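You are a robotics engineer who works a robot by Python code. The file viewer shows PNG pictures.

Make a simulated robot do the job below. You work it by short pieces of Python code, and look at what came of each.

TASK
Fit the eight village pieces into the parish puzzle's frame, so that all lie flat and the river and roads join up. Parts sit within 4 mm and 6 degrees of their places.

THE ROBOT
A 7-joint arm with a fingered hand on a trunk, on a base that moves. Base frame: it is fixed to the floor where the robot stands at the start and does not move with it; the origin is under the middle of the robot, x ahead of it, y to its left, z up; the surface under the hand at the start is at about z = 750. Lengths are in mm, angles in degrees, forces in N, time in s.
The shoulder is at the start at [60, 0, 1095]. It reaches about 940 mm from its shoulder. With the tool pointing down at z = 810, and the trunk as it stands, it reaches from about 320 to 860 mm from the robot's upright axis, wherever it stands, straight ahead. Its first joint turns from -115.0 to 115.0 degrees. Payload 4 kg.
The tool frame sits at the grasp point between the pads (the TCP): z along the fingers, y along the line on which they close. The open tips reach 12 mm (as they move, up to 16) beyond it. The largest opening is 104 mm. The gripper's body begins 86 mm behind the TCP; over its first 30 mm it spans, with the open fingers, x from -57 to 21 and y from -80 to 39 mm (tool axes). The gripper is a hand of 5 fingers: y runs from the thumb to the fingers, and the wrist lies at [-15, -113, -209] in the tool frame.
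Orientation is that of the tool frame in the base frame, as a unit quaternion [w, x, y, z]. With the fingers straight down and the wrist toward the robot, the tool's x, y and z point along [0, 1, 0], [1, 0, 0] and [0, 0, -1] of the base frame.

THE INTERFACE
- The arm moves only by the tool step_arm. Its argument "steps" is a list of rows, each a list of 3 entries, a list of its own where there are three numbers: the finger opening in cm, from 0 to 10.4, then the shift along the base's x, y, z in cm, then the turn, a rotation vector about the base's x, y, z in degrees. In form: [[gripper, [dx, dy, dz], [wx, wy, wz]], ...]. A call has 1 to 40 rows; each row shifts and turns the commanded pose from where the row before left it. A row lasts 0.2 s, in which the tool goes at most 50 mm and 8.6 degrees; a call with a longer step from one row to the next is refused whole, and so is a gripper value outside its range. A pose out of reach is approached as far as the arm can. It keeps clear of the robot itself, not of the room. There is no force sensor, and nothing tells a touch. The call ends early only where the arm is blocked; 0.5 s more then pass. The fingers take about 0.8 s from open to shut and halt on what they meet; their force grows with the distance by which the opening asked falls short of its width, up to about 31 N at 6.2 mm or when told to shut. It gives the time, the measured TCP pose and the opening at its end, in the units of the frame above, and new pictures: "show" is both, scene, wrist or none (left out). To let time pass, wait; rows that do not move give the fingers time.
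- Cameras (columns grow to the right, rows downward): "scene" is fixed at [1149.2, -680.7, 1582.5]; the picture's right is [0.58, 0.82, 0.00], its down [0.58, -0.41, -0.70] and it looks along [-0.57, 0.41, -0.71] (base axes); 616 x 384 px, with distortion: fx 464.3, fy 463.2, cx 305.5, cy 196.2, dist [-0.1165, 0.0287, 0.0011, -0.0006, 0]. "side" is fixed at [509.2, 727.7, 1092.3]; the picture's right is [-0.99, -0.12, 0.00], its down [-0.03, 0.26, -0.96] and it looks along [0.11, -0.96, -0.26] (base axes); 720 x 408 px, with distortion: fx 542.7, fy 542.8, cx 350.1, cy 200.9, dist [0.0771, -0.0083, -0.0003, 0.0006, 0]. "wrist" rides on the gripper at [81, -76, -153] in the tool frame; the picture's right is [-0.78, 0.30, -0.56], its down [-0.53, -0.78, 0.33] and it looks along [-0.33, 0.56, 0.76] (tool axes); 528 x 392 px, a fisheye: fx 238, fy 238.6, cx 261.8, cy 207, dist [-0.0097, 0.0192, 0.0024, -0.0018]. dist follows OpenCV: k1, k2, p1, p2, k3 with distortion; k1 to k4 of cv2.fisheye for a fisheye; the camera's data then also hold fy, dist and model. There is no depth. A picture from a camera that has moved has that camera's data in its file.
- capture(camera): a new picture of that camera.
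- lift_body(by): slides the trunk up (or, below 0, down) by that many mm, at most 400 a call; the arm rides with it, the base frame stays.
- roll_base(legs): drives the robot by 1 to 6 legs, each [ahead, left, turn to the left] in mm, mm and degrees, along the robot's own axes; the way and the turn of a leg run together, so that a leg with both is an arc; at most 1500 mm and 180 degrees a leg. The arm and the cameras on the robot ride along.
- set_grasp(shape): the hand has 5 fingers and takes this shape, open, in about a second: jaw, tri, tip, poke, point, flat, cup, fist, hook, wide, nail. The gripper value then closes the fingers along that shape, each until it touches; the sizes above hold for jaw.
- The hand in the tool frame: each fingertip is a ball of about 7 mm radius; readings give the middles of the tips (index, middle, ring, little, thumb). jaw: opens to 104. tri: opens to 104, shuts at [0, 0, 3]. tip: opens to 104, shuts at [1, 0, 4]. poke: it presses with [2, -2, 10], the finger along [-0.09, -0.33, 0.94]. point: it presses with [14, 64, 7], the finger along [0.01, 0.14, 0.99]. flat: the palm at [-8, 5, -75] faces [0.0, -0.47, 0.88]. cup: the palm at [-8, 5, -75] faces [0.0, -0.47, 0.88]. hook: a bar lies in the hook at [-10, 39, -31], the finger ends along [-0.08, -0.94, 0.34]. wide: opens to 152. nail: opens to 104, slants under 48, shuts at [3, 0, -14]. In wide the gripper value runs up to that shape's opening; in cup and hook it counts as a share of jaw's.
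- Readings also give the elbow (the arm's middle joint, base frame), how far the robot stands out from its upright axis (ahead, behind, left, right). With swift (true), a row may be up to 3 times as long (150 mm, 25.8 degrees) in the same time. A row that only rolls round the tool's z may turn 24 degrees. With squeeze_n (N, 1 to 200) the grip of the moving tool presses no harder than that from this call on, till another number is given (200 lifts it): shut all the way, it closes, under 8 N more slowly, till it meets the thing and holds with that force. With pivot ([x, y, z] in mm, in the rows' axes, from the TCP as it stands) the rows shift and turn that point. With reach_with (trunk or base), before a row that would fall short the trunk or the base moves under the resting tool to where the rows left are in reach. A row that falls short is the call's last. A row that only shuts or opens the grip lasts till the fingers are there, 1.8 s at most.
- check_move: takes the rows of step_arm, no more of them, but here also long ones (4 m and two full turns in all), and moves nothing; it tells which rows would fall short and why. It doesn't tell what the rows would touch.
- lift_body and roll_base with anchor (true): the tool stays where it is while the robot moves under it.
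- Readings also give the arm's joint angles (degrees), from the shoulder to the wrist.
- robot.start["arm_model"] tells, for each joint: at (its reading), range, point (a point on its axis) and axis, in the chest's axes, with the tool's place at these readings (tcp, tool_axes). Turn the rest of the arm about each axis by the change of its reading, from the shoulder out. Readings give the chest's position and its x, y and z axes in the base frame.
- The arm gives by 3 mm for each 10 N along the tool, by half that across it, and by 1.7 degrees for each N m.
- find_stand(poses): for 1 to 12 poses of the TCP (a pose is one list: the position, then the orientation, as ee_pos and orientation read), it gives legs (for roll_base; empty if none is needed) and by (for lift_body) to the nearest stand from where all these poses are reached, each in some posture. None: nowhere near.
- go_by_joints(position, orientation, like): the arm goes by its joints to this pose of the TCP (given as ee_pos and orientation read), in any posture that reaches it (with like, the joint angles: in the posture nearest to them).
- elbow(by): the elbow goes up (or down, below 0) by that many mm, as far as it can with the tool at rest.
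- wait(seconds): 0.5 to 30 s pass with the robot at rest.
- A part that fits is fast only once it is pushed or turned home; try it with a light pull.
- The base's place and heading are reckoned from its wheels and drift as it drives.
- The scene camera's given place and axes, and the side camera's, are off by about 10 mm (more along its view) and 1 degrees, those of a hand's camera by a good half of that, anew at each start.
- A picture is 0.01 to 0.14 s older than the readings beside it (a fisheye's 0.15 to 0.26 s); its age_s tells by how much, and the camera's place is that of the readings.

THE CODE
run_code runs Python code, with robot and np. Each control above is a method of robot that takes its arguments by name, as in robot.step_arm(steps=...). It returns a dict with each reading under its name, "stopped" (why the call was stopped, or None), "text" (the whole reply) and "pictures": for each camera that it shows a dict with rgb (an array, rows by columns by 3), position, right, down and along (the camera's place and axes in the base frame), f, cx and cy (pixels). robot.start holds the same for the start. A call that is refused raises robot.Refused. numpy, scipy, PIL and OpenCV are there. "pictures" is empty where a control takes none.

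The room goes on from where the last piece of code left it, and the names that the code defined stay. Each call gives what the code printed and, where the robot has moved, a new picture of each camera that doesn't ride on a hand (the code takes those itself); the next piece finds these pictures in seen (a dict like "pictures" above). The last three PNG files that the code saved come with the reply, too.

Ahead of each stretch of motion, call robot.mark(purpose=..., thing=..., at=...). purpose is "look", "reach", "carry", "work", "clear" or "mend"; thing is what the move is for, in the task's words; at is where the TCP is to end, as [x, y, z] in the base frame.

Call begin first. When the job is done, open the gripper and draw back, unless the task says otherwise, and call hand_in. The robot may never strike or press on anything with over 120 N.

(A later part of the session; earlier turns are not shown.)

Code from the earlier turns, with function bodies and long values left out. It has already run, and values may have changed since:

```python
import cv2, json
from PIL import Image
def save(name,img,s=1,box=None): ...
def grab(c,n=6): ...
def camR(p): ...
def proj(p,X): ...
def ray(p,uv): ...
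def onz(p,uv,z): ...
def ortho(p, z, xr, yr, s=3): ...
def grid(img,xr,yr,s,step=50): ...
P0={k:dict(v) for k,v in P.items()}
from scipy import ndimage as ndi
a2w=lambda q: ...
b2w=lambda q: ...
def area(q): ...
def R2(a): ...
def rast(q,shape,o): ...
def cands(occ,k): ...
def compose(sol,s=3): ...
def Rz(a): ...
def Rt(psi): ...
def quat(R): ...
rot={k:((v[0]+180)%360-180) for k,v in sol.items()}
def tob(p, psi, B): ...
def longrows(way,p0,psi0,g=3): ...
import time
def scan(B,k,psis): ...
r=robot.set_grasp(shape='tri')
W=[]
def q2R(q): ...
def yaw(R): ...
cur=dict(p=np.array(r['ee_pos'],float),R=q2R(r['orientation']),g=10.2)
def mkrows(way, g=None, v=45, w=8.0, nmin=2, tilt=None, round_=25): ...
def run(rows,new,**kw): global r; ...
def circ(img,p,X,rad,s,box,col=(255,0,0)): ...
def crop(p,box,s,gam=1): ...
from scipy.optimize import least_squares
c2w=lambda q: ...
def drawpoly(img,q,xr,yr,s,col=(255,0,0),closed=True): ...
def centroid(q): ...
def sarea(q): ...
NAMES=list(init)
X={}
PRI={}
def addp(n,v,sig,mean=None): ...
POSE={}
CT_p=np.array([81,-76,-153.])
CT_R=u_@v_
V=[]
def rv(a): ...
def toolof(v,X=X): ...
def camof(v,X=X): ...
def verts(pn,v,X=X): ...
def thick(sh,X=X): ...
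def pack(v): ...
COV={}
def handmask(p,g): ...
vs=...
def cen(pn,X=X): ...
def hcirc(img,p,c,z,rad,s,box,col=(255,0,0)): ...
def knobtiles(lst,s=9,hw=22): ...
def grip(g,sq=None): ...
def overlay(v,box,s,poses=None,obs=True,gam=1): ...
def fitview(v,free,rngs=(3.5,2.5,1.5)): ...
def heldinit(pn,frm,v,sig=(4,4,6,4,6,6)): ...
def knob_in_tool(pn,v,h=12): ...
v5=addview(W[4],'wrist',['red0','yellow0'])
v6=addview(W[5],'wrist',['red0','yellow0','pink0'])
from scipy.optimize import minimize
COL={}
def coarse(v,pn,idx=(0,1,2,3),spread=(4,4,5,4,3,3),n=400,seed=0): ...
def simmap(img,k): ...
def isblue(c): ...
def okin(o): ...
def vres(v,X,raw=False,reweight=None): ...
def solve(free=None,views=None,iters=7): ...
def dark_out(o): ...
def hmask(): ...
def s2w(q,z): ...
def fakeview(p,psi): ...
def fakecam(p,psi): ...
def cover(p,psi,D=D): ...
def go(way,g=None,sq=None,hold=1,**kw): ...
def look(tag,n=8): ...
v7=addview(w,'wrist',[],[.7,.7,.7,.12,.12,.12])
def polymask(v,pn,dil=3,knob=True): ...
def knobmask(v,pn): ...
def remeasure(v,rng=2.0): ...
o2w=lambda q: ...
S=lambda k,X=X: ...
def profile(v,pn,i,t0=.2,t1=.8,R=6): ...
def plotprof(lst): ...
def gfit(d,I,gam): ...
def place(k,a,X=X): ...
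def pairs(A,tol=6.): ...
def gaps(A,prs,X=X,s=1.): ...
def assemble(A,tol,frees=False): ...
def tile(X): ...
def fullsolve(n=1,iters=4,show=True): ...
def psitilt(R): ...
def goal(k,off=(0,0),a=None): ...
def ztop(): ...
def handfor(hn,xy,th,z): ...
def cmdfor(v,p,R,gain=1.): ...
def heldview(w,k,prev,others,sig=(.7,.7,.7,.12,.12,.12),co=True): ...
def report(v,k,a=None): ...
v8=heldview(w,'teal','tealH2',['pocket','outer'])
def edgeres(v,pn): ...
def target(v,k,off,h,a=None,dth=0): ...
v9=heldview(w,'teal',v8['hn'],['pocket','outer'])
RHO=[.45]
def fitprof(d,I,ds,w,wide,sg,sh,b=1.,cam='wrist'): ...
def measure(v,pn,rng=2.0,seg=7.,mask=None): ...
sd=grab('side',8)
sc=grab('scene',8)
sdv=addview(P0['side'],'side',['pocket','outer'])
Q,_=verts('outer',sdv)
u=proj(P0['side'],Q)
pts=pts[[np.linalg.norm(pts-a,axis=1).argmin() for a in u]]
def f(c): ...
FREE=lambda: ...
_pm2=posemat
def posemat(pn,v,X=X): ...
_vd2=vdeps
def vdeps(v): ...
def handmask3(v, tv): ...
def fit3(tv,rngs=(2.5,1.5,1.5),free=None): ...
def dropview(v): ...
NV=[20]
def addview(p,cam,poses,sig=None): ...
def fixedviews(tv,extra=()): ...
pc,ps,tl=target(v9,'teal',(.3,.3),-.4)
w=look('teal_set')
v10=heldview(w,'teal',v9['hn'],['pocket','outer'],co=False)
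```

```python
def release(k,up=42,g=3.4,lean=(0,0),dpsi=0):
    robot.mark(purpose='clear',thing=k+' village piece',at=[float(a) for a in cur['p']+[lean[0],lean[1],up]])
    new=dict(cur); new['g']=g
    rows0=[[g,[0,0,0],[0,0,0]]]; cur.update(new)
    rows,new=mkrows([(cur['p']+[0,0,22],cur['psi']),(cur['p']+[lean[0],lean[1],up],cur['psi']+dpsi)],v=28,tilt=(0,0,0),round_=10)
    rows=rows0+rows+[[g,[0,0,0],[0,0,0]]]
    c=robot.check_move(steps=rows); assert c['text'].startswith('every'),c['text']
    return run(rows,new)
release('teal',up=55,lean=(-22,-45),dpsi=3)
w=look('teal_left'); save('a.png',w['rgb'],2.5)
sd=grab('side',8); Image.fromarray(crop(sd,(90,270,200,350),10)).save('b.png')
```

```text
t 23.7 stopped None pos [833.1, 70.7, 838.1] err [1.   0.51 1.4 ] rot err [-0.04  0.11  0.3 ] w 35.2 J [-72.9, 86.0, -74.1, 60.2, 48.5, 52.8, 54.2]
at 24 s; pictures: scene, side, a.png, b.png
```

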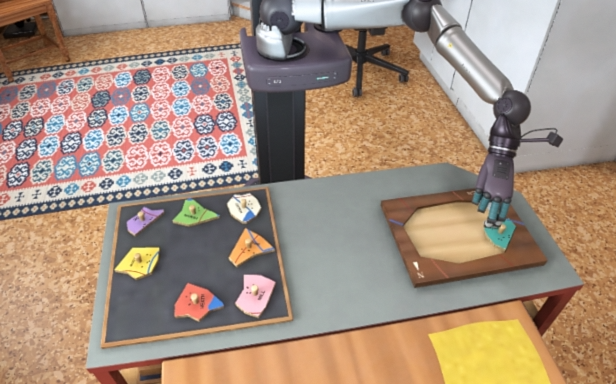

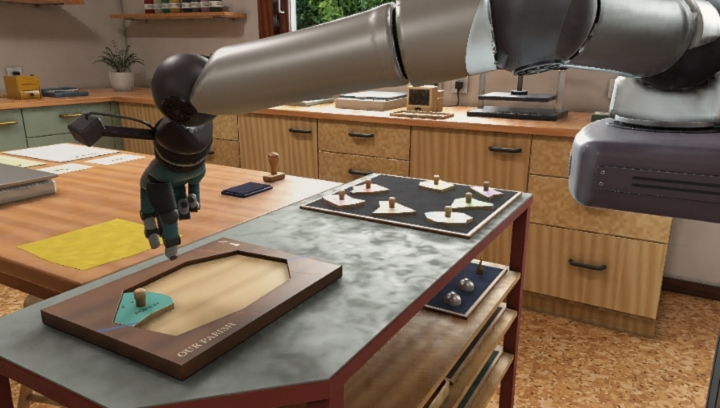

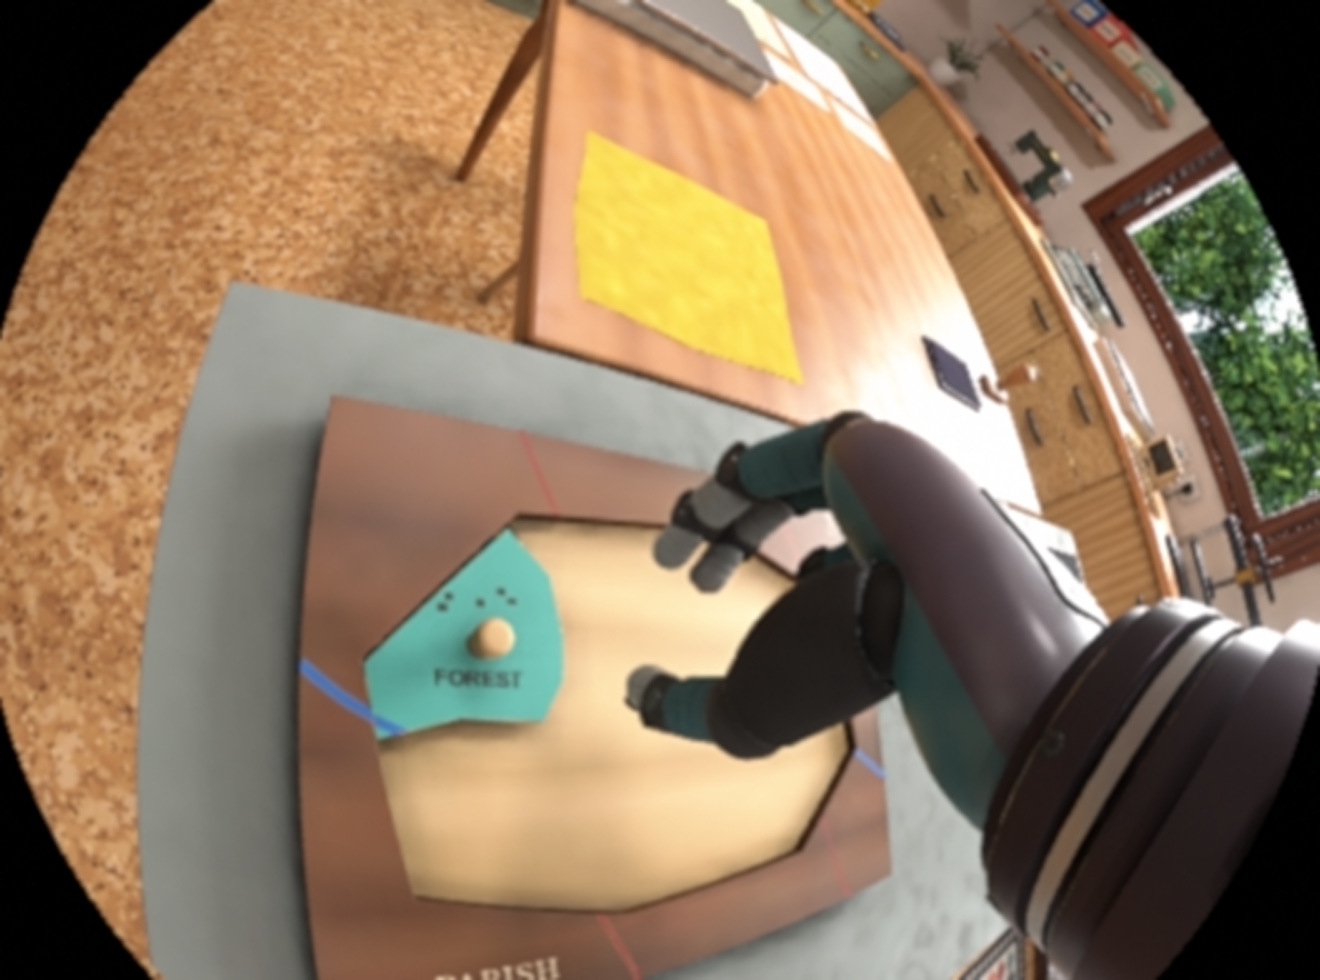

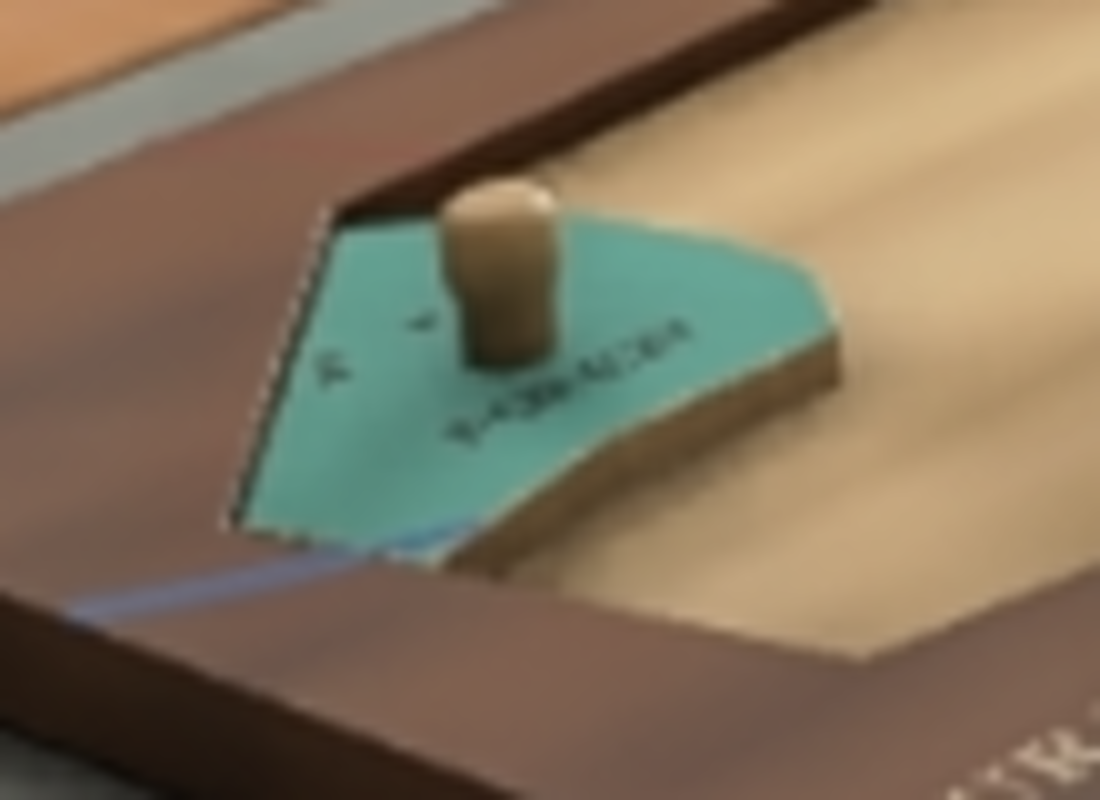

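```python
LM={k:[] for k in NAMES}
def gray(p):
    if 'g' not in p: p['g']=np.log(p['f32']@np.array([.45,.45,.1],np.float32)+15).astype(np.float32)
    return p['g']
def backloc(v,pn,uv):
    cam=camof(v); t,R=posemat(pn,v); d=ray(cam,uv); s=((t-cam['position'])@R[:,2])/(d@R[:,2]); return ((cam['position']+d*s[:,None]-t)@R)[:,:2]
def inside(k,xy): 
    c=S(k).astype(np.float32); return np.array([cv2.pointPolygonTest(c,(float(a),float(b)),True) for a,b in np.reshape(xy,(-1,2))])
def occl(v,pn):
    m=np.zeros(v['p']['rgb'].shape[:2],np.uint8) if v.get('mask') is None else v['mask'].copy()
    for p2 in v['poses']:
        if POSE[p2][0] in COL and POSE[p2][1]!='held': m|=knobmask(v,p2)
        if POSE[p2][1]=='held' and p2!=pn: m|=polymask(v,p2,1)
    if v['cam']=='wrist':
        yy,xx=np.mgrid[:392,:528]; m|=(np.hypot(xx-261.8,yy-207)>255).astype(np.uint8)
    m[:3]=1;m[-3:]=1;m[:,:3]=1;m[:,-3:]=1
    return m
def samp(img,u,order=3):
    u=u.astype(np.float32).reshape(1,-1,2); return ndi.map_coordinates(img,[u[0,:,1],u[0,:,0]],order=order,mode='nearest',prefilter=False)
def spl(p):
    if 'gs' not in p: p['gs']=ndi.spline_filter(gray(p),3)
    return p['gs']
GP=np.array([(a,b) for a in np.arange(-3.6,3.61,.6) for b in np.arange(-3.6,3.61,.6) if a*a+b*b<=3.7**2])
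def addrefs(v,pn):
    k=POSE[pn][0]; cam=camof(v); t,R=posemat(pn,v); g=np.arange(-70,70,.5); G=np.stack(np.meshgrid(g,g,indexing='ij'),-1)
    u=proj(cam,t+G@R[:,:2].T).astype(np.float32); T=cv2.remap(gray(v['p']),u[...,0],u[...,1],cv2.INTER_CUBIC); M=cv2.remap(occl(v,pn),u[...,0],u[...,1],cv2.INTER_NEAREST,borderValue=1)
    ins=rast(S(k)*2,T.shape,np.array([-140.,-140])); ok=(cv2.distanceTransform(ins,cv2.DIST_L2,5)>2*4.6)&(cv2.distanceTransform(1-M,cv2.DIST_L2,5)>2*3.8)
    Th=T-cv2.GaussianBlur(T,(0,0),5); gx,gy=np.gradient(Th); b=lambda a:cv2.GaussianBlur(a,(0,0),2.5)
    a_,b_,c_=b(gx*gx),b(gx*gy),b(gy*gy); l2=(a_+c_)/2-np.sqrt(((a_-c_)/2)**2+b_**2); sc=(l2+.15*(a_+c_))*ok
    have=[backloc(l['v'],l['pn'],l['uv'])[0] for l in LM[k]]; n=0
    for idx in np.argsort(-sc.ravel())[:6000]:
        if sc.ravel()[idx]<1.2e-4: break
        xy=G.reshape(-1,2)[idx]
        if all(np.linalg.norm(xy-h)>5 for h in have): have.append(xy); LM[k].append(dict(v=v,pn=pn,uv=u.reshape(-1,2)[idx].astype(float))); n+=1
    return n
def measlm(v,pn,rng):
    k=POSE[pn][0]; out=[]
    if k not in LM or v['cam']=='scene': return out
    cam=camof(v); t,R=posemat(pn,v); M=occl(v,pn); img=spl(v['p'])
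    for li,l in enumerate(LM[k]):
        if l['v'] is v: continue
        xy=backloc(l['v'],l['pn'],l['uv'])[0]; u=proj(cam,t+(xy+GP)@R[:,:2].T)
        if u.min()<3 or u[:,0].max()>M.shape[1]-4 or u[:,1].max()>M.shape[0]-4: continue
        vis=M[u[:,1].round().astype(int),u[:,0].round().astype(int)]==0
        if vis.mean()<.85: continue
        u3=proj(cam,t+(xy+np.array([[0,0],[1,0],[0,1.]]))@R[:,:2].T); Jm=(u3[1:]-u3[0]).T; sv_=np.linalg.svd(Jm)[1]
        if sv_[1]<.55: continue
        tr,Rr=posemat(l['pn'],l['v']); T=samp(spl(l['v']['p']),proj(camof(l['v']),tr+(xy+GP[vis])@Rr[:,:2].T)); u=u[vis]; wg=np.exp(-(GP[vis]**2).sum(1)/(4*2.6**2))
        Bm=np.c_[np.ones(len(T)),GP[vis]]*wg[:,None]; Pj=np.eye(len(T))-Bm@np.linalg.pinv(Bm); T=Pj@(T*wg); T/=np.linalg.norm(T)
        def I(d): a=Pj@(samp(img,u+d)*wg); return a
        d=np.zeros(2)
        for it in range(12):
            a=I(d); na=np.linalg.norm(a)+1e-9; Jg=np.c_[(I(d+[.3,0])-I(d-[.3,0]))/.6,(I(d+[0,.3])-I(d-[0,.3]))/.6]/na; a=a/na; Jg-=np.outer(a,a@Jg)
            Hh=Jg.T@Jg; st=np.linalg.solve(Hh+.01*np.eye(2),Jg.T@(T-a)-.01*d); d+=np.clip(st,-.6,.6)
            if np.abs(st).max()<.01: break
        ncc=a@T
        if ncc<.9 or np.linalg.norm(d)>rng+.5 or na<.15: continue
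        ev,E=np.linalg.eigh(Hh)
        for j in range(2):
            if ev[j]<.035 or ev[j]<.2*ev[1]: continue
            sd=np.sqrt(.09**2+2*(1-ncc)/ev[j]/10)
            out.append(dict(pn=pn,i=-1,t=0.,loc=xy,uv=u3[0]+d,nr=E[:,j],sd=sd,w=0,rms=0,lm=li,ncc=ncc))
    return out
def remeasure(v,rng=2.0):
    base=v.get('mask'); base=np.zeros(v['p']['rgb'].shape[:2],np.uint8) if base is None else base
    m2=base.copy()
    for pn in v['poses']:
        if POSE[pn][1]=='held': m2|=polymask(v,pn)
        if POSE[pn][1]=='in': m2|=knobmask(v,pn)
    v['obs']=[]; ins=[p2 for p2 in v['poses'] if POSE[p2][1]=='in']
    for pn in v['poses']:
        if POSE[pn][1]=='held': mk=base
        elif pn=='pocket':
            mk=m2.copy()
            for p2 in ins: mk|=polymask(v,p2,2)
        else: mk=m2
        O=measure(v,pn,rng,mask=mk)
        if v.get('filt'): O=[o for o in O if v['filt'](o)]
        if POSE[pn][0] in COL:
            for o in O:
                if POSE[pn][1]=='in' or not(o['cout'].max()<125 and np.ptp(o['cout'])<22): o['sd']=np.hypot(o['sd'],.45)
            O+=measlm(v,pn,rng)
        v['obs']+=O
    pack(v)
def pack(v):
    v['pk']={}
    for pn in dict.fromkeys(o['pn'] for o in v['obs']):
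        O=[o for o in v['obs'] if o['pn']==pn]
        v['pk'][pn]=tuple(np.array([o[k] for o in O]) for k in ('i','t','uv','nr','sd'))+(np.array([o.get('loc',(0,0)) for o in O],float),)
def vres(v,X,raw=False,reweight=None):
    cam=camof(v,X); pts=[];meta=[]
    for pn,(i,t,uv,nr,sd,loc) in v['pk'].items():
        q=S(POSE[pn][0],X); tp,R=posemat(pn,v,X); l=np.where(i[:,None]<0,loc,q[i]*(1-t[:,None])+q[(i+1)%len(q)]*t[:,None])
        pts.append(tp+l@R[:,:2].T); meta.append((uv,nr,sd))
    out=[]
    if pts:
        u=proj(cam,np.vstack(pts)); uv,nr,sd=[np.concatenate([m[j] for m in meta]) for j in range(3)]
        e=((u-uv)*nr).sum(1)
        if raw: return e
        e=e/sd/v.get('infl',1.)
        if reweight is not None: v['wt']=1/np.sqrt(1+(e/reweight)**2)
        out.append(e*v['wt'])
    if 'tips' in v:
        t,R=toolof(v,X); out.append(((proj(cam,t+v['tips'][0]@R.T)-v['tips'][1])/1.5).ravel())
    return np.concatenate(out) if out else np.zeros(0)
def overlay(v,box,s,poses=None,obs=True,gam=1):
    cam=camof(v); box=np.array(box); im=crop(cam,box,s,gam)
    for pn in (poses or v['poses']):
        Q,up=verts(pn,v); D=np.vstack([np.linspace(Q[i],Q[(i+1)%len(Q)],8) for i in range(len(Q))])
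        cv2.polylines(im,[np.round(((proj(cam,D)-box[:2]+.5)*s-.5)*16).astype(np.int32)],True,(255,0,255),1,cv2.LINE_AA,4)
    if obs and v['obs']:
        for o in v['obs']:
            u=(o['uv']-box[:2]+.5)*s-.5; cv2.circle(im,(int(round(u[0])),int(round(u[1]))),2 if o['i']>=0 else 5,(255,255,255) if o['i']<0 else (0,255,0) if o['sd']<.3 else (255,255,0),-1 if o['i']>=0 else 1)
    return im
print(addrefs(vs[2],'teal1'),addrefs(vs[2],'red0'))
def seat(k,frm,v):
    t,R=posemat(frm,v); addp('P'+k+'I',[t[0],t[1],np.degrees(np.arctan2(R[1,0],R[0,0])),0,0,0],[3,3,3,.08,.05,.05]); POSE[k+'I']=(k,'in')
def rel(pn):
    k=POSE[pn][0]; a=X['P'+pn]; f=X['Ppocket']; b=np.r_[R2(-f[2])@(a[:2]-f[:2]),a[2]-f[2]]; b[2]=X['A'+k][2]+(b[2]-X['A'+k][2]+180)%360-180; return b
def openview(w,poses,g=4):
    v=addview(w,'wrist',poses); v['mask']=handmask(w,g); v['filt']=okin; return v
seat('teal',v10['hn'],v10)
v11=openview(W[-1],['pocket','outer']); fitview(v11,['V%d'%v11['id']],(3,2)); v11['poses'].append('tealI'); fitview(v11,['V%d'%v11['id'],'PtealI'],(2.5,1.5))
s11=addview(sd,'side',['tealI']); s11['filt']=okin; s11['infl']=1.5
FREE=lambda:[n for n in X if n not in('th','tf')]
PRI['dp']=(np.array([7.9]),np.array([.5]))
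t0=time.time(); fullsolve(2); print(time.time()-t0,'dp',X['dp'],COV['dp'])
print('teal seat - goal',(rel('tealI')-X['Ateal']).round(2))
for v in (v5,v6,v7,v8,v9,v10): print(v['p']['tag'],X['P'+v['hn']].round(2),COV['P'+v['hn']].round(2),sum(o['i']<0 and o['pn']==v['hn'] for o in v['obs']))
report(v10,'teal')
Image.fromarray(overlay(v11,(120,180,260,320),8)).save('a.png')
```

```text
28 22
teal_left n 121 med 0.074
   V22 [-0.24 -0.49 -0.84  0.16  0.11  0.06] +- [0.12 0.1  0.07 0.07 0.06 0.02]
teal_left n 176 med 0.09
   V22 [-0.39 -0.51 -0.74  0.16  0.05  0.07] +- [0.13 0.11 0.07 0.07 0.06 0.02]
   PtealI [ 8.5224e+02  1.1039e+02 -2.6590e+01 -4.0000e-02  0.0000e+00  0.0000e+00] +- [0.07 0.06 0.08 0.08 0.05 0.05]
zb [762.61] [0.84]
zf [765.07] [0.85]
gap [0.48 0.68] [0.14 0.15]
Cwrist [ 5.8  -7.27 -1.74  0.07  0.31  0.25] [0.68 0.61 0.84 0.06 0.06 0.06]
Ppocket [7.8903e+02 3.8220e+01 2.8000e-01] [1.07 1.18 0.37]
29.55663824081421 dp [7.71093477] [0.2284707]
teal seat - goal [-1.22  0.69 -0.26]
teal_shut [  1.22  -4.15  28.37 -18.17  -0.56   0.03] [0.62 0.63 0.14 0.86 0.29 0.25] 22
teal_up [  3.5   -4.43  28.57 -16.28   3.19   1.63] [0.62 0.64 0.15 0.86 0.31 0.27] 16
frame1 [  3.85  -5.13  28.31 -15.5   -0.77  -0.35] [0.68 0.66 0.31 0.96 1.06 0.67] 13
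teal_hover [  3.45  -5.29  27.09 -15.64   1.29   0.05] [0.66 0.65 0.26 0.95 0.73 0.51] 14
teal_low [  3.58  -5.3   27.89 -16.03   1.96  -0.14] [0.62 0.63 0.18 0.85 0.51 0.3 ] 17
teal_set [  3.55  -5.51  27.96 -16.03   2.83  -0.24] [0.62 0.63 0.21 0.85 0.53 0.32] 14
piece - goal [-0.21  0.68] yaw 0.23 height over seat 0.68 corners 0.06 1.23 tool-cmd [2.02 1.67 0.06]
at 24 s; pictures: a.png
```

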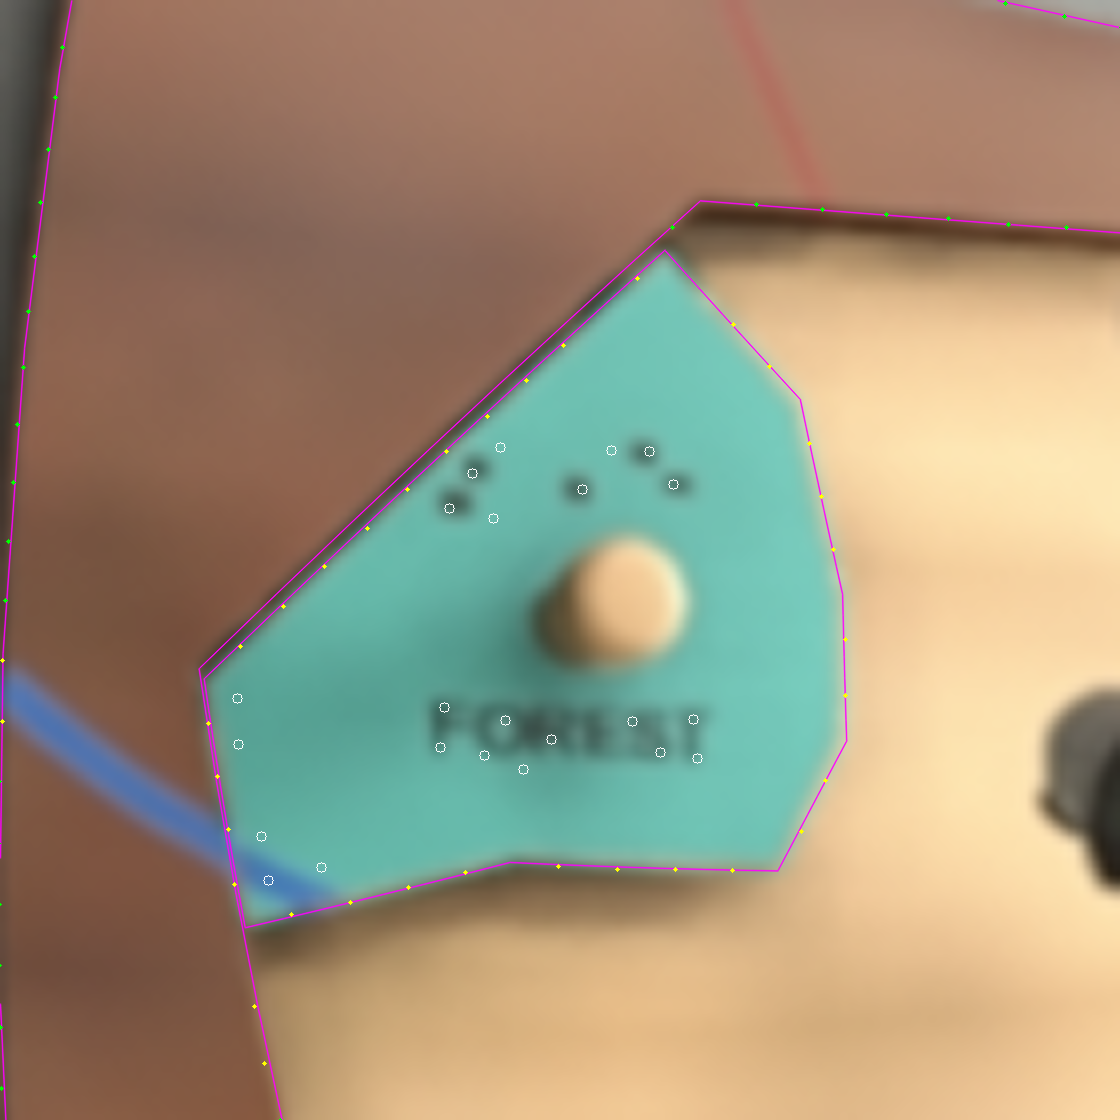

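```python
def addrefs(v,pn):
    k=POSE[pn][0]; cam=camof(v); t,R=posemat(pn,v); g=np.arange(-70,70,.5); G=np.stack(np.meshgrid(g,g,indexing='ij'),-1)
    u=proj(cam,t+G@R[:,:2].T).astype(np.float32); T=cv2.remap(gray(v['p']),u[...,0],u[...,1],cv2.INTER_CUBIC); M=cv2.remap(occl(v,pn),u[...,0],u[...,1],cv2.INTER_NEAREST,borderValue=1)
    ins=rast(S(k)*2,T.shape,np.array([-140.,-140])); di=cv2.distanceTransform(ins,cv2.DIST_L2,5); dm=cv2.distanceTransform(1-M,cv2.DIST_L2,5)
    ok=(di>2*5.6)&(dm>2*3.8); val=((di>2*3.2)&(dm>2)).astype(np.float32)
    Th=T-cv2.GaussianBlur(T*val,(0,0),5)/(cv2.GaussianBlur(val,(0,0),5)+1e-6); gx,gy=np.gradient(Th); val=cv2.erode(val,np.ones((3,3))); gx*=val; gy*=val; b=lambda a:cv2.GaussianBlur(a,(0,0),2.5)
    a_,b_,c_=b(gx*gx),b(gx*gy),b(gy*gy); l2=(a_+c_)/2-np.sqrt(((a_-c_)/2)**2+b_**2); sc=(l2+.15*(a_+c_))*ok
    have=[backloc(l['v'],l['pn'],l['uv'])[0] for l in LM[k]]; n=0
    for idx in np.argsort(-sc.ravel())[:6000]:
        if sc.ravel()[idx]<1.5e-4: break
        xy=G.reshape(-1,2)[idx]
        if all(np.linalg.norm(xy-h)>5.5 for h in have): have.append(xy); LM[k].append(dict(v=v,pn=pn,uv=u.reshape(-1,2)[idx].astype(float))); n+=1
    return n
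for k in LM: LM[k].clear()
print(addrefs(vs[2],'teal1'),addrefs(vs[2],'red0'))
ONB={k:k+'0' for k in NAMES if k!='teal'}; PLACED=['tealI']
def boardview(w,g=4):
    v=openview(w,list(ONB.values()),g); fitview(v,['V%d'%v['id']],(4,2.5,1.5))
    e=vres(v,X,True); i0=0; out={}
    for pn,pk in v['pk'].items(): n=len(pk[0]); out[pn]=(n,round(float(np.median(np.abs(e[i0:i0+n]))),2)); i0+=n
    print(out); return v
def reach(k,psi,z=840,g=3.4):
    c=cen(ONB[k]); robot.mark(purpose='reach',thing=k+' village piece',at=[float(c[0]),float(c[1]),779.])
    go([((c[0],c[1],z),psi)],g=g,tilt=(0,0,0),hold=2)
    v=boardview(look(k+'_pre')); print('knob in tool',knob_in_tool(ONB[k],v).round(2)); return v
vy=reach('yellow',10)
Image.fromarray(overlay(vy,(0,60,400,392),3.3)).save('a.png')
```

```text
15 15
t 29.0 stopped None pos [455.3, -616.5, 840.9] err [0.5  0.92 0.9 ] rot err [ 0.41 -0.05  0.14] w 35.2 J [72.0, 75.0, 49.8, 57.2, -12.8, 55.6, -81.9]
yellow_pre n 150 med 0.177
   V24 [-1.95  0.2   0.78 -0.04 -0.03 -0.02] +- [0.05 0.06 0.09 0.03 0.03 0.01]
{'pink0': (11, 0.18), 'red0': (15, 0.15), 'orange0': (19, 0.12), 'white0': (17, 0.19), 'green0': (34, 0.44), 'yellow0': (22, 0.16), 'purple0': (32, 0.13)}
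knob in tool [-1.33  1.01 66.22]
at 29 s; pictures: scene, side, a.png
```

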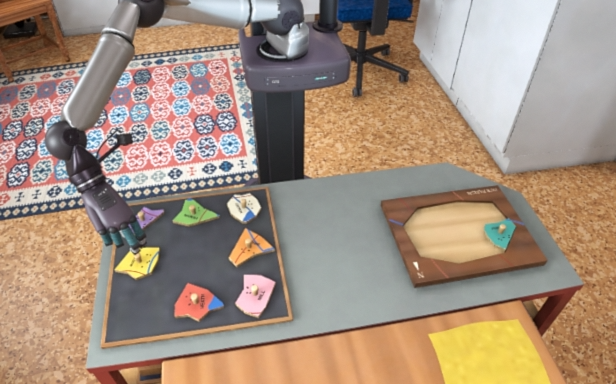

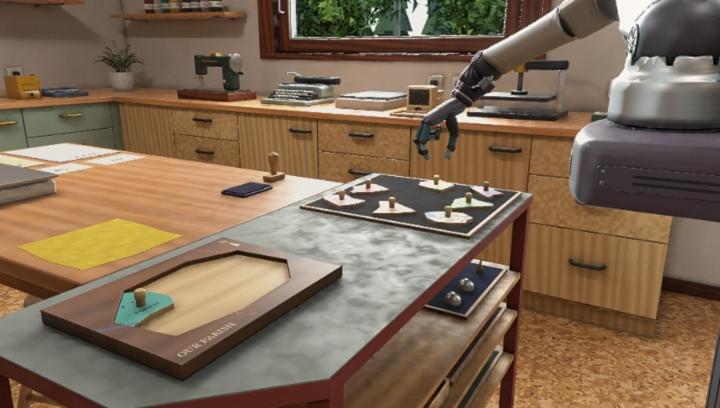

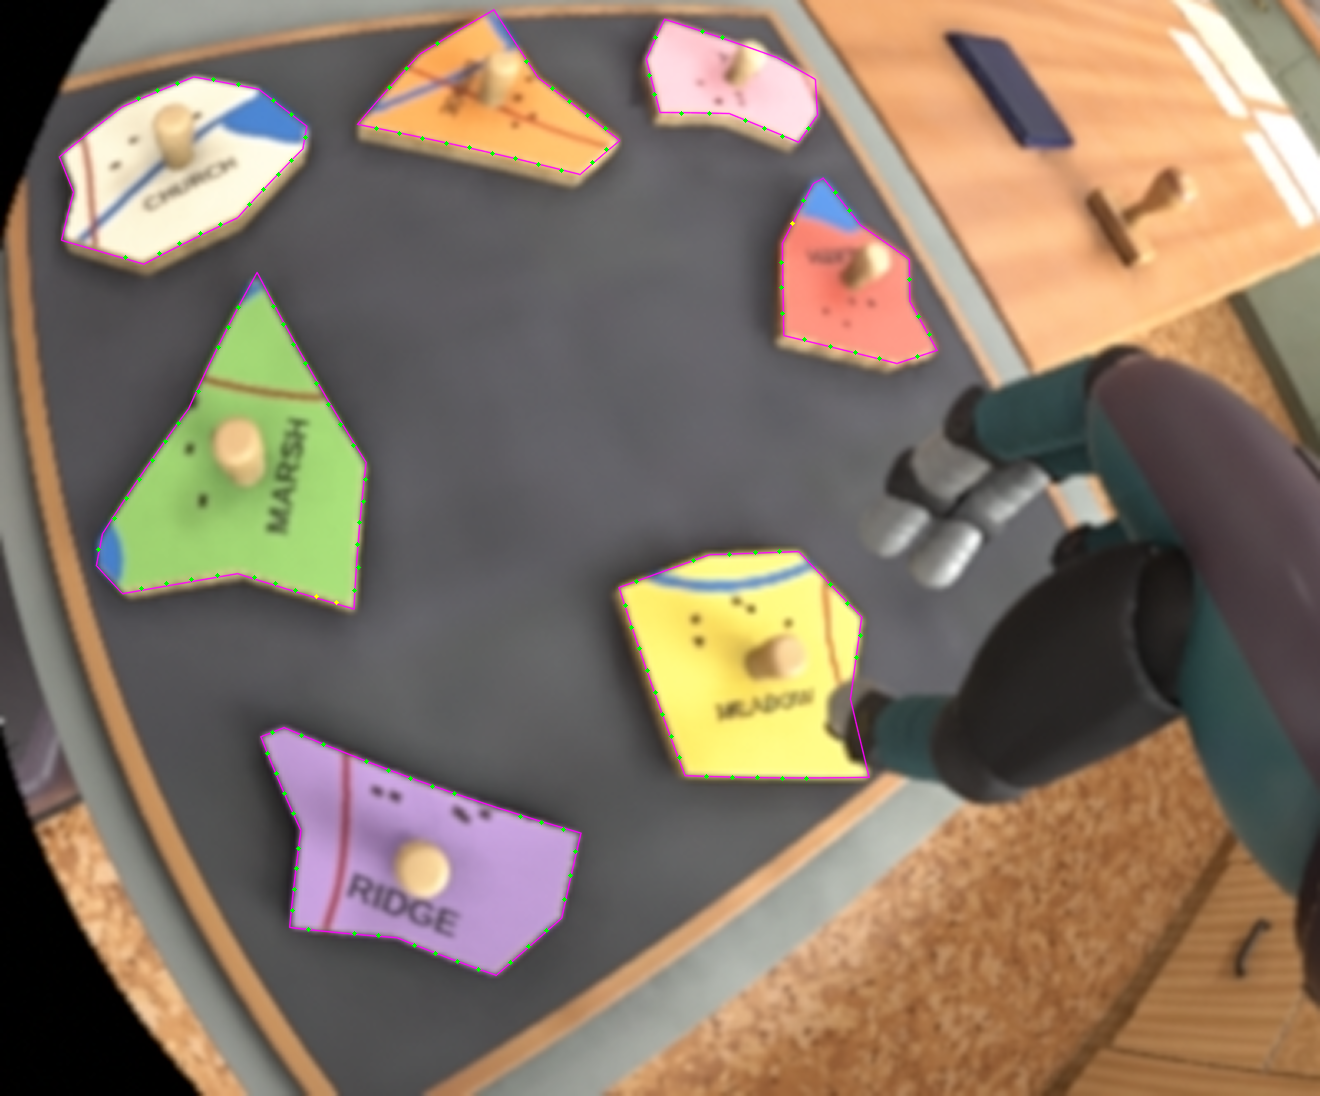

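```python
fullsolve(1); print([addrefs(vy,k+'0') for k in('yellow','purple','green')],addrefs(vs[1],'yellow0')); fullsolve(1)
for v in V:
    if v['cam']=='wrist': print(v['p'].get('tag'),X['V%d'%v['id']].round(2),len(v['obs']),np.median(np.abs(vres(v,X,True))).round(3), (toolof(v)[0]-v['p']['cmd']['p']).round(2) if 'cmd' in v['p'] else '')
print('teal knob before closing',knob_in_tool('teal1',v5).round(2))
def down(k,v,kx=0.,ky=0.5,h=16.8):
    c=cen(ONB[k]); t,R=toolof(v); want=np.r_[c,X['zb'][0]+h]-R@np.array([kx,ky,0]); pc=want+(v['p']['cmd']['p']-t)
    go([(np.r_[pc[:2],pc[2]+25],cur['psi']),(pc,cur['psi'])],v=25,hold=2,round_=10)
    v=boardview(look(k+'_down')); print('knob in tool',knob_in_tool(ONB[k],v).round(2)); return v
vd=down('yellow',vy)
Image.fromarray(overlay(vd,(170,170,350,340),6)).save('a.png')
```

```text
zb [762.87] [0.79]
zf [765.53] [0.81]
gap [0.57 0.71] [0.14 0.15]
Cwrist [ 6.5  -7.54 -2.05  0.06  0.27  0.27] [0.61 0.54 0.8  0.05 0.05 0.05]
Ppocket [7.8935e+02 3.8700e+01 2.6000e-01] [1.06 1.12 0.37]
[30, 20, 23] 2
zb [762.88] [0.79]
zf [765.5] [0.81]
gap [0.58 0.72] [0.14 0.15]
Cwrist [ 6.48 -7.59 -1.97  0.04  0.26  0.27] [0.6  0.54 0.79 0.05 0.05 0.05]
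Ppocket [7.8936e+02 3.8650e+01 2.6000e-01] [1.06 1.11 0.37]
start [ 1.92 -0.93  0.45  0.01  0.04 -0.12] 91 0.12 [ 1.63  0.22 -0.85]
in1 [ 1.42 -0.46 -0.17 -0.04  0.   -0.02] 255 0.063 [ 0.66  0.68 -0.67]
teal_pre [-0.25  1.21  1.03  0.02 -0.14  0.02] 129 0.066 [ 1.52  2.06 -0.06]
None [ 1.94  1.73 -0.3  -0.05 -0.08  0.56] 104 0.148 
teal_down [ 0.25  0.27  4.77 -0.1  -0.05  0.03] 140 0.039 [1.37 2.25 5.07]
teal_shut [ 0.16 -0.13 -0.18 -0.1  -0.13  0.05] 148 0.043 [1.23 2.   0.47]
teal_up [-0.23  0.28 -0.39  0.    0.01  0.01] 175 0.052 [ 0.66  1.13 -0.62]
frame1 [-0.71  0.26  1.23  0.04 -0.07 -0.03] 178 0.061 [ 1.82  2.24 -0.06]
teal_hover [-0.6  -0.25 -0.01  0.03  0.14 -0.05] 113 0.068 [ 2.07  0.14 -0.55]
teal_low [1.   0.53 0.59 0.01 0.01 0.01] 111 0.077 [ 2.17  1.22 -0.3 ]
teal_set [ 0.59 -0.9  -0.9   0.05  0.01  0.03] 112 0.105 [1.95 1.56 0.06]
teal_left [-0.52 -0.31 -0.41  0.14  0.05  0.05] 163 0.073 [1.13 0.49 0.45]
yellow_pre [-1.3   0.11  0.52  0.01  0.02 -0.03] 152 0.091 [-0.72  0.79  0.57]
teal knob before closing [-1.65  0.25  5.58]
t 30.4 stopped None pos [456.9, -616.7, 780.8] err [1.47 1.11 1.69] rot err [ 0.41 -0.05  0.14] w 35.2 J [70.7, 81.4, 48.3, 54.5, -13.4, 52.5, -85.2]
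yellow_down n 249 med 0.124
   V25 [-0.13  0.68  0.23  0.07 -0.04 -0.05] +- [0.02 0.02 0.05 0.02 0.02 0.01]
{'pink0': (12, 0.16), 'red0': (16, 0.11), 'orange0': (20, 0.4), 'white0': (13, 0.08), 'green0': (75, 0.14), 'yellow0': (38, 0.14), 'purple0': (75, 0.08)}
knob in tool [-1.02 -0.7   5.96]
at 30 s; pictures: scene, side, a.png
```

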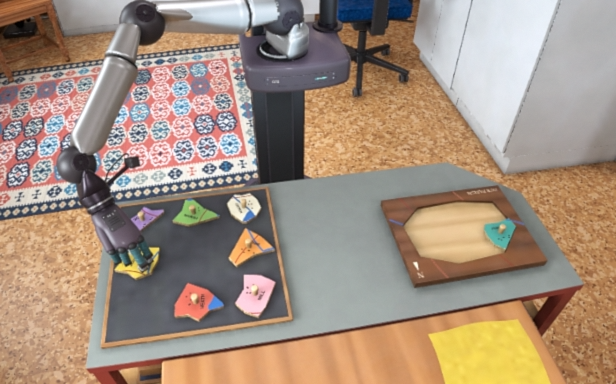

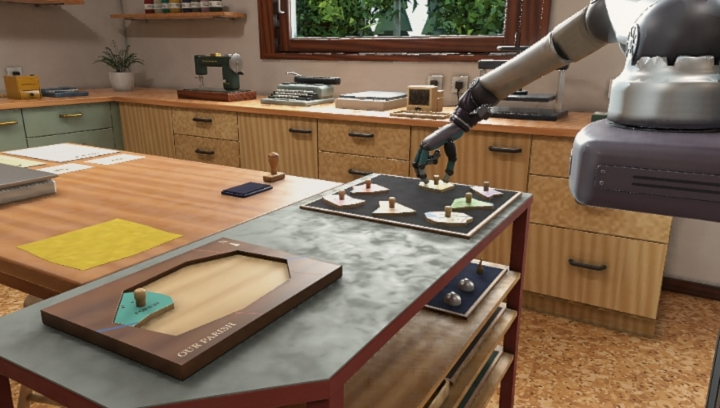

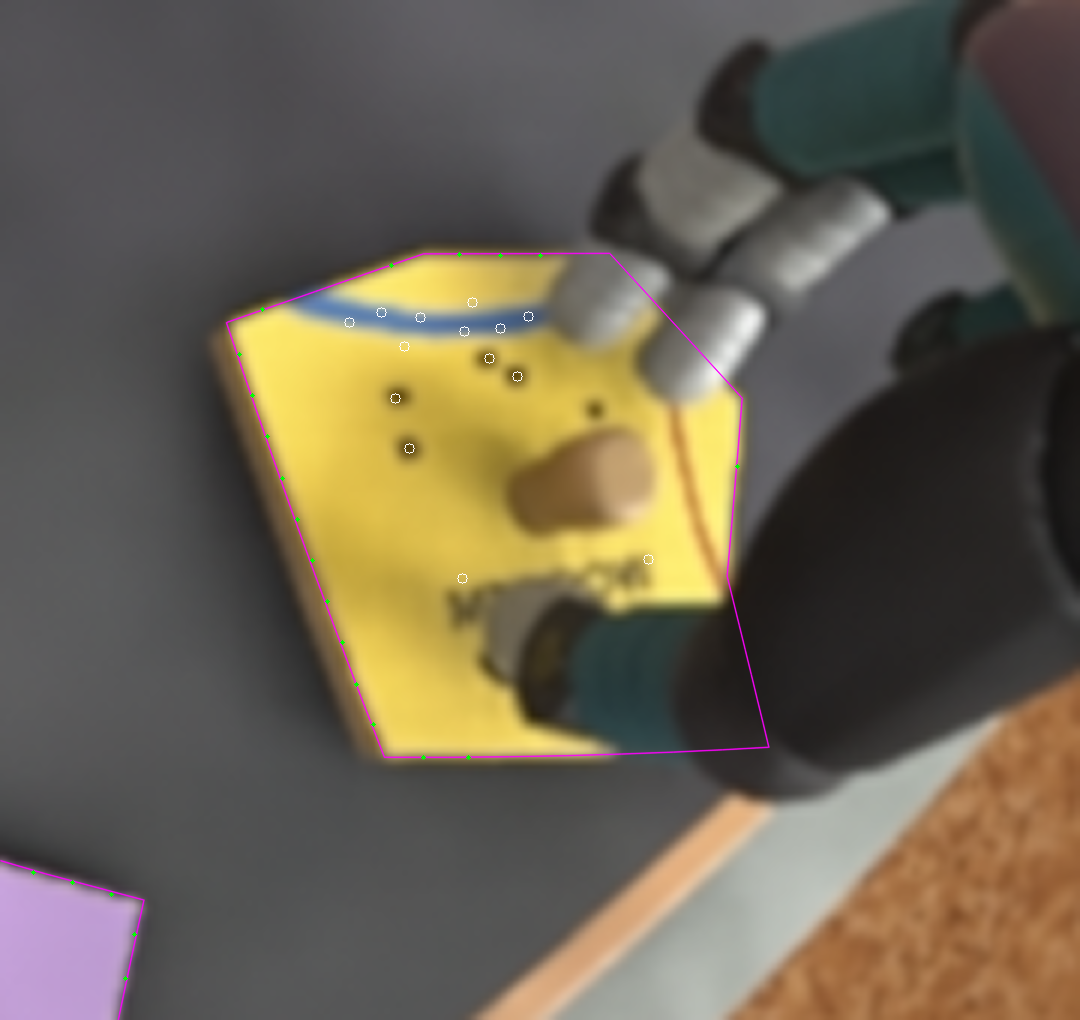

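```python
def pick(k,v,kx=.3,ky=.5,h=16.8,sq=8,up=(8,25,45)):
    c=cen(ONB[k]); t,R=toolof(v); d=np.r_[c,X['zb'][0]+h]-R@np.array([kx,ky,0])-t
    new=dict(cur); new['p']=cur['p']+d; new['g']=0.
    run([[2.4,[float(a) for a in d/10],[0,0,0]],[0.,[0,0,0],[0,0,0]]],new,squeeze_n=sq); print(d.round(2),r['fingertips'])
    xy,_=goal(k); robot.mark(purpose='carry',thing=k+' village piece',at=[float(xy[0]),float(xy[1]),782.])
    go([(cur['p']+[0,0,20],cur['psi']),(cur['p']+up,cur['psi'])],v=25,hold=2,round_=10); print(r['fingertips'])
    w=look(k+'_up'); pn=ONB.pop(k)
    v2=addview(w,'wrist',[]); v2['mask']=hmask(); v2['filt']=okin; hn=k+'H%d'%v2['id']; v2['hn']=hn
    heldinit(hn,pn,v,(4,4,5,3,4,4)); X['P'+hn][[0,1,3]]=[1.5,-1.5,-16]; PRI['P'+hn][0][:]=X['P'+hn]
    v2['poses']=[hn]; coarse(v2,hn,idx=(0,1,2),spread=(2.5,2.5,3,1,1,1),n=200); fitview(v2,['P'+hn],(3,2,1.5))
    v2['poses']+=list(ONB.values())
    if ONB: fitview(v2,['V%d'%v2['id']],(3,1.5))
    return v2
vu=pick('yellow',vd)
Image.fromarray(overlay(vu,(180,180,340,330),7)).save('a.png')
```

```text
t 32.2 stopped None pos [455.8, -618.2, 778.5] err [1.32 1.09 0.57] rot err [ 0.41 -0.05  0.14] w 6.9 J [70.7, 81.6, 48.3, 53.9, -13.4, 52.8, -85.4]
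[-0.95 -1.48 -1.17] [[8.8, 12.4, 3.7], [-9.3, 8.7, 3.8], [-25.3, -6.9, -56.3], [-35.6, -7.9, -63.9], [0.0, -10.3, 3.1]]
t 33.7 stopped None pos [462.5, -592.6, 823.9] err [0.02 1.69 0.97] rot err [ 0.41 -0.05 -0.02] w 6.8 J [72.7, 74.3, 48.9, 63.3, -12.3, 50.3, -81.6]
[[9.7, 10.7, 4.4], [-9.1, 8.1, 3.1], [-24.8, -5.0, -65.9], [-36.8, -4.4, -69.9], [0.0, -8.9, 1.3]]
coarse yellowH26 [  4.3  -0.3  -7.6 -16.    0.    0. ] -60.4
yellow_up n 51 med 0.053
   PyellowH26 [  5.02  -0.84  -7.59 -15.24  -2.83   0.35] +- [0.1  0.09 0.1  0.2  0.2  0.24]
yellow_up n 253 med 0.07
   V26 [-0.48 -0.45  0.68 -0.1   0.01 -0.17] +- [0.03 0.04 0.06 0.02 0.02 0.01]
at 34 s; pictures: scene, side, a.png
```

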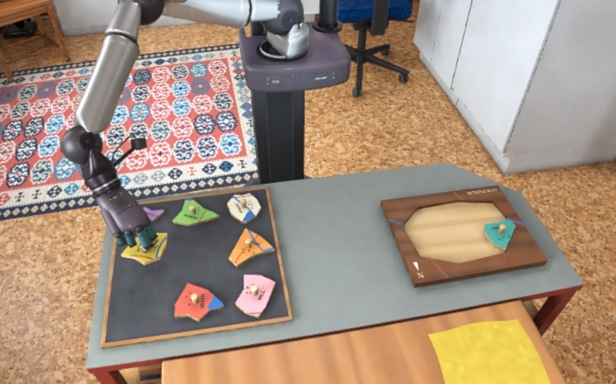

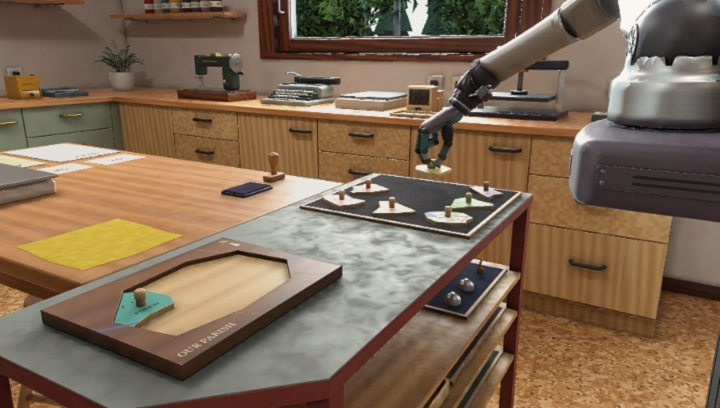

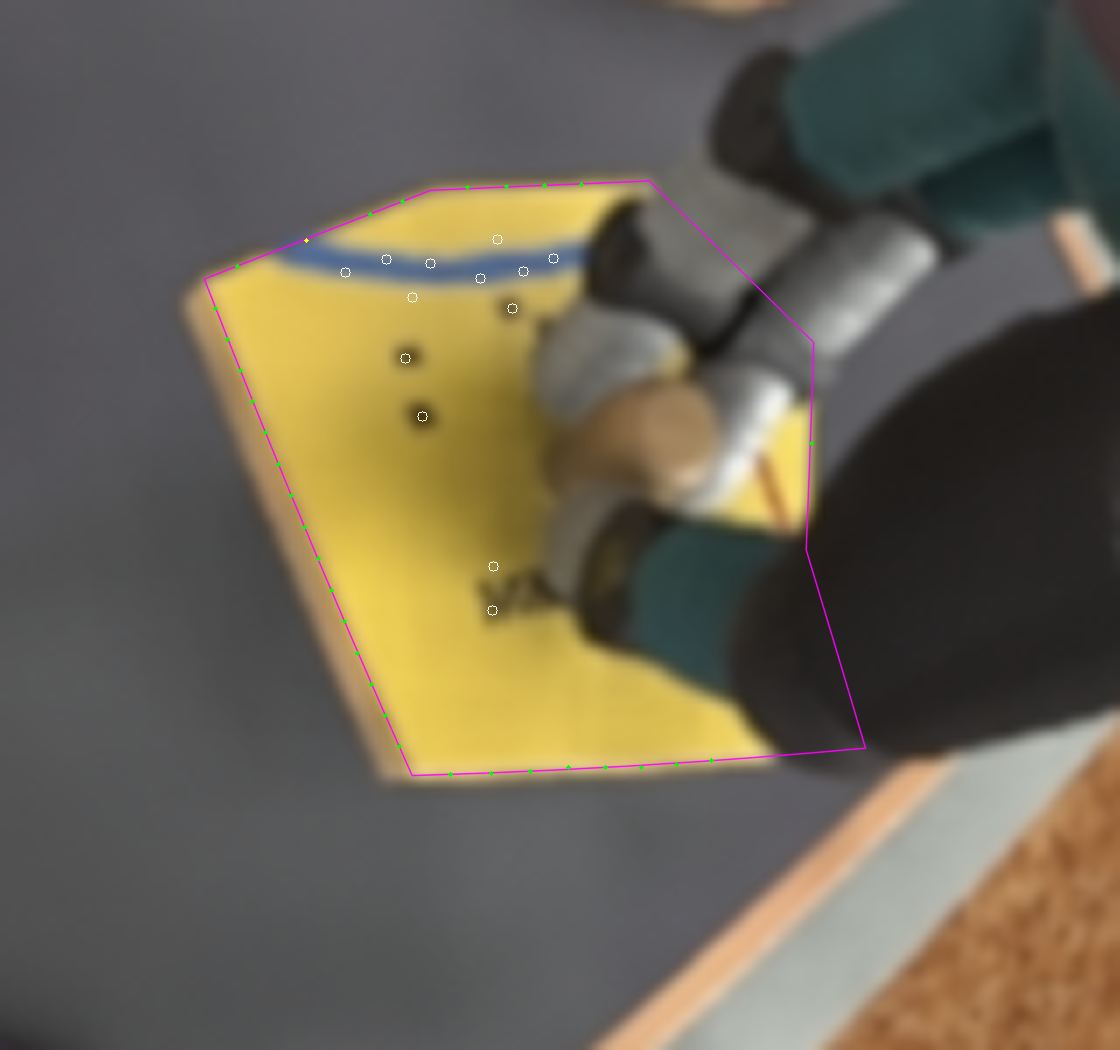

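```python
def sdist(P_,q):
    # signed distance of points to polygon q (positive outside)
    a=q;b=np.roll(q,-1,0);e=b-a; d=P_[:,None]-a[None]; t=np.clip((d*e).sum(2)/(e*e).sum(1),0,1); D=np.linalg.norm(d-t[...,None]*e,axis=2).min(1)
    y=P_[:,None,1];x=P_[:,None,0]; c=((a[:,1]>y)!=(b[:,1]>y))&(x<a[:,0]+(y-a[:,1])*e[:,0]/np.where(e[:,1]==0,1e-12,e[:,1]))
    return np.where(c.sum(1)%2==1,-D,D)
def clear(k,a,others=None):
    q=place(k,a); pk=S('pocket'); out={'wall':min((-sdist(q,pk)).min(),sdist(pk,q).min())}
    for k2,a2 in (others if others is not None else {POSE[pn][0]:rel(pn) for pn in PLACED}).items():
        q2=place(k2,a2); d=min(sdist(q,q2).min(),sdist(q2,q).min())
        if d<15: out[k2]=d
    return out
def rnd(d): return {k:round(float(v),2) for k,v in d.items()}
def entry(k,maxoff=4.,want=1.6,others=None):
    a0=X['A'+k]
    def f(d):
        c=np.array(list(clear(k,a0+d,others).values())); m=-np.log(np.exp(-c*8).sum())/8
        return -min(m,want)+.02*np.hypot(d[0],d[1])+.05*abs(d[2])+max(0,np.hypot(d[0],d[1])-maxoff)
    o=min((minimize(f,np.r_[2*np.cos(t),2*np.sin(t),0.05],method='Nelder-Mead',options=dict(xatol=.02,fatol=.002,initial_simplex=np.r_[2*np.cos(t),2*np.sin(t),0]+np.vstack([np.zeros(3),np.diag([1,1,.5])]))) for t in np.arange(0,6.2,1.05)),key=lambda o:o.fun)
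    print('entry',o.x.round(2),rnd(clear(k,a0+o.x,others)),'nominal',rnd(clear(k,a0,others))); return o.x
def now(v,k):
    t,R=posemat(v['hn'],v); f=X['Ppocket']; a=np.r_[R2(-f[2])@(t[:2]-f[:2]),np.degrees(np.arctan2(R[1,0],R[0,0]))-f[2]]; a[2]=X['A'+k][2]+(a[2]-X['A'+k][2]+180)%360-180; return a
def carry(k,v,ent,h=12.5,sq=4,bias=(2.0,.6,-.4)):
    xy,th=goal(k,a=X['A'+k]+ent); p,R=handfor(v['hn'],xy,th,ztop()+h); ps,tl=psitilt(R)
    ps=cur['psi']+rot[k]+(ps-cur['psi']-rot[k]+180)%360-180; pc=p-np.array(bias); print('to',pc.round(1),round(ps,1),tl.round(2))
    go([(np.r_[pc[:2],828],ps),(pc,ps)],tilt=tl,v=45,hold=2,sq=sq,round_=30); print(r['fingertips'])
    return see(k,v,'hover',co=True)
def see(k,vprev,tag,co=False):
    w=look(k+'_'+tag); v=addview(w,'wrist',[]); v['mask']=hmask(); v['filt']=okin
    hn=k+'H%d'%v['id']; a=X['P'+vprev['hn']]; addp('P'+hn,a,(3,3,4,2,2.5,2.5) if co else (1.5,1.5,2,.7,1.,1.)); POSE[hn]=(k,'held'); v['poses']=[hn]; v['hn']=hn
    if co: coarse(v,hn,idx=(0,1,2),spread=(2,2,2,1,1,1),n=150)
    for rng in (3,2): remeasure(v,rng); solve(['P'+hn],[v])
    v['poses']+=['pocket','outer']+PLACED
    for rng in (4,2.5): remeasure(v,rng); solve(['V%d'%v['id']],[v])
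    fixedviews(v); fit3(v,(2.5,1.5)); report(v,k); print('clearance',rnd(clear(k,now(v,k)))); resid(v); return v
def resid(v):
    e=vres(v,X,True); i0=0; out={}
    for pn,pk in v['pk'].items():
        n=len(pk[0]); ee=e[i0:i0+n]; i0+=n; m=pk[0]<0
        out[pn]=(int((~m).sum()),round(float(np.median(np.abs(ee[~m]))),2) if (~m).any() else None,int(m.sum()),round(float(np.median(np.abs(ee[m]))),2) if m.any() else None)
    print(out)
def show(v,k):
    Image.fromarray(overlay(v,(150,130,370,350),5.5)).save('a.png')
    s=v['fx'][0]; u=proj(camof(s),posemat(v['hn'],v)[0]).round().astype(int)
    Image.fromarray(np.hstack([overlay(s,(u[0]-50,u[1]-40,u[0]+50,u[1]+35),7),crop(s['p'],(u[0]-50,u[1]-40,u[0]+50,u[1]+35),7)])).save('b.png')
ent=entry('yellow',5)
vh=carry('yellow',vu,ent); show(vh,'yellow')
```

```text
entry [-3.39 -3.67 -0.12] {'wall': 0.16, 'teal': 0.12} nominal {'wall': 0.56, 'teal': -1.33}
to [781.9 135.6 793.7] -62.2 [ 1.01 -2.67  0.  ]
t 39.0 stopped None pos [781.9, 134.4, 795.9] err [ 0.03 -1.17  2.23] rot err [ 0.12 -0.01  0.5 ] w 5.4 J [-39.7, 70.3, 24.8, 61.8, 110.6, -67.8, -53.6]
[[7.5, 11.3, 4.0], [-9.5, 9.4, 3.0], [-24.4, -5.6, -61.8], [-35.8, -7.1, -66.9], [-0.8, -10.4, 2.8]]
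coarse yellowH27 [  4.9  -0.9 -11.7 -15.2  -2.8   0.4] -70.8
[('wrist', 187, np.float64(0.09)), ('side', 22, np.float64(0.14))]
   PyellowH27 [  4.73  -0.62 -12.12 -14.67  -3.12  -0.  ] +- [0.13 0.1  0.15 0.21 0.23 0.24]
   V27 [-0.41  1.31 -0.86 -0.11 -0.01  0.03] +- [0.07 0.04 0.1  0.03 0.05 0.02]
piece - goal [-5.69 -2.72] yaw -4.21 height over seat 14.57 corners 14.24 14.92 tool-cmd [-0.4  1.2  1.1]
clearance {'wall': -5.15, 'teal': 2.01}
{'yellowH27': (29, 0.08, 19, 0.08), 'pocket': (22, 0.08, 0, None), 'outer': (76, 0.07, 0, None), 'tealI': (20, 0.3, 21, 0.14)}
at 39 s; pictures: scene, side, a.png, b.png
```

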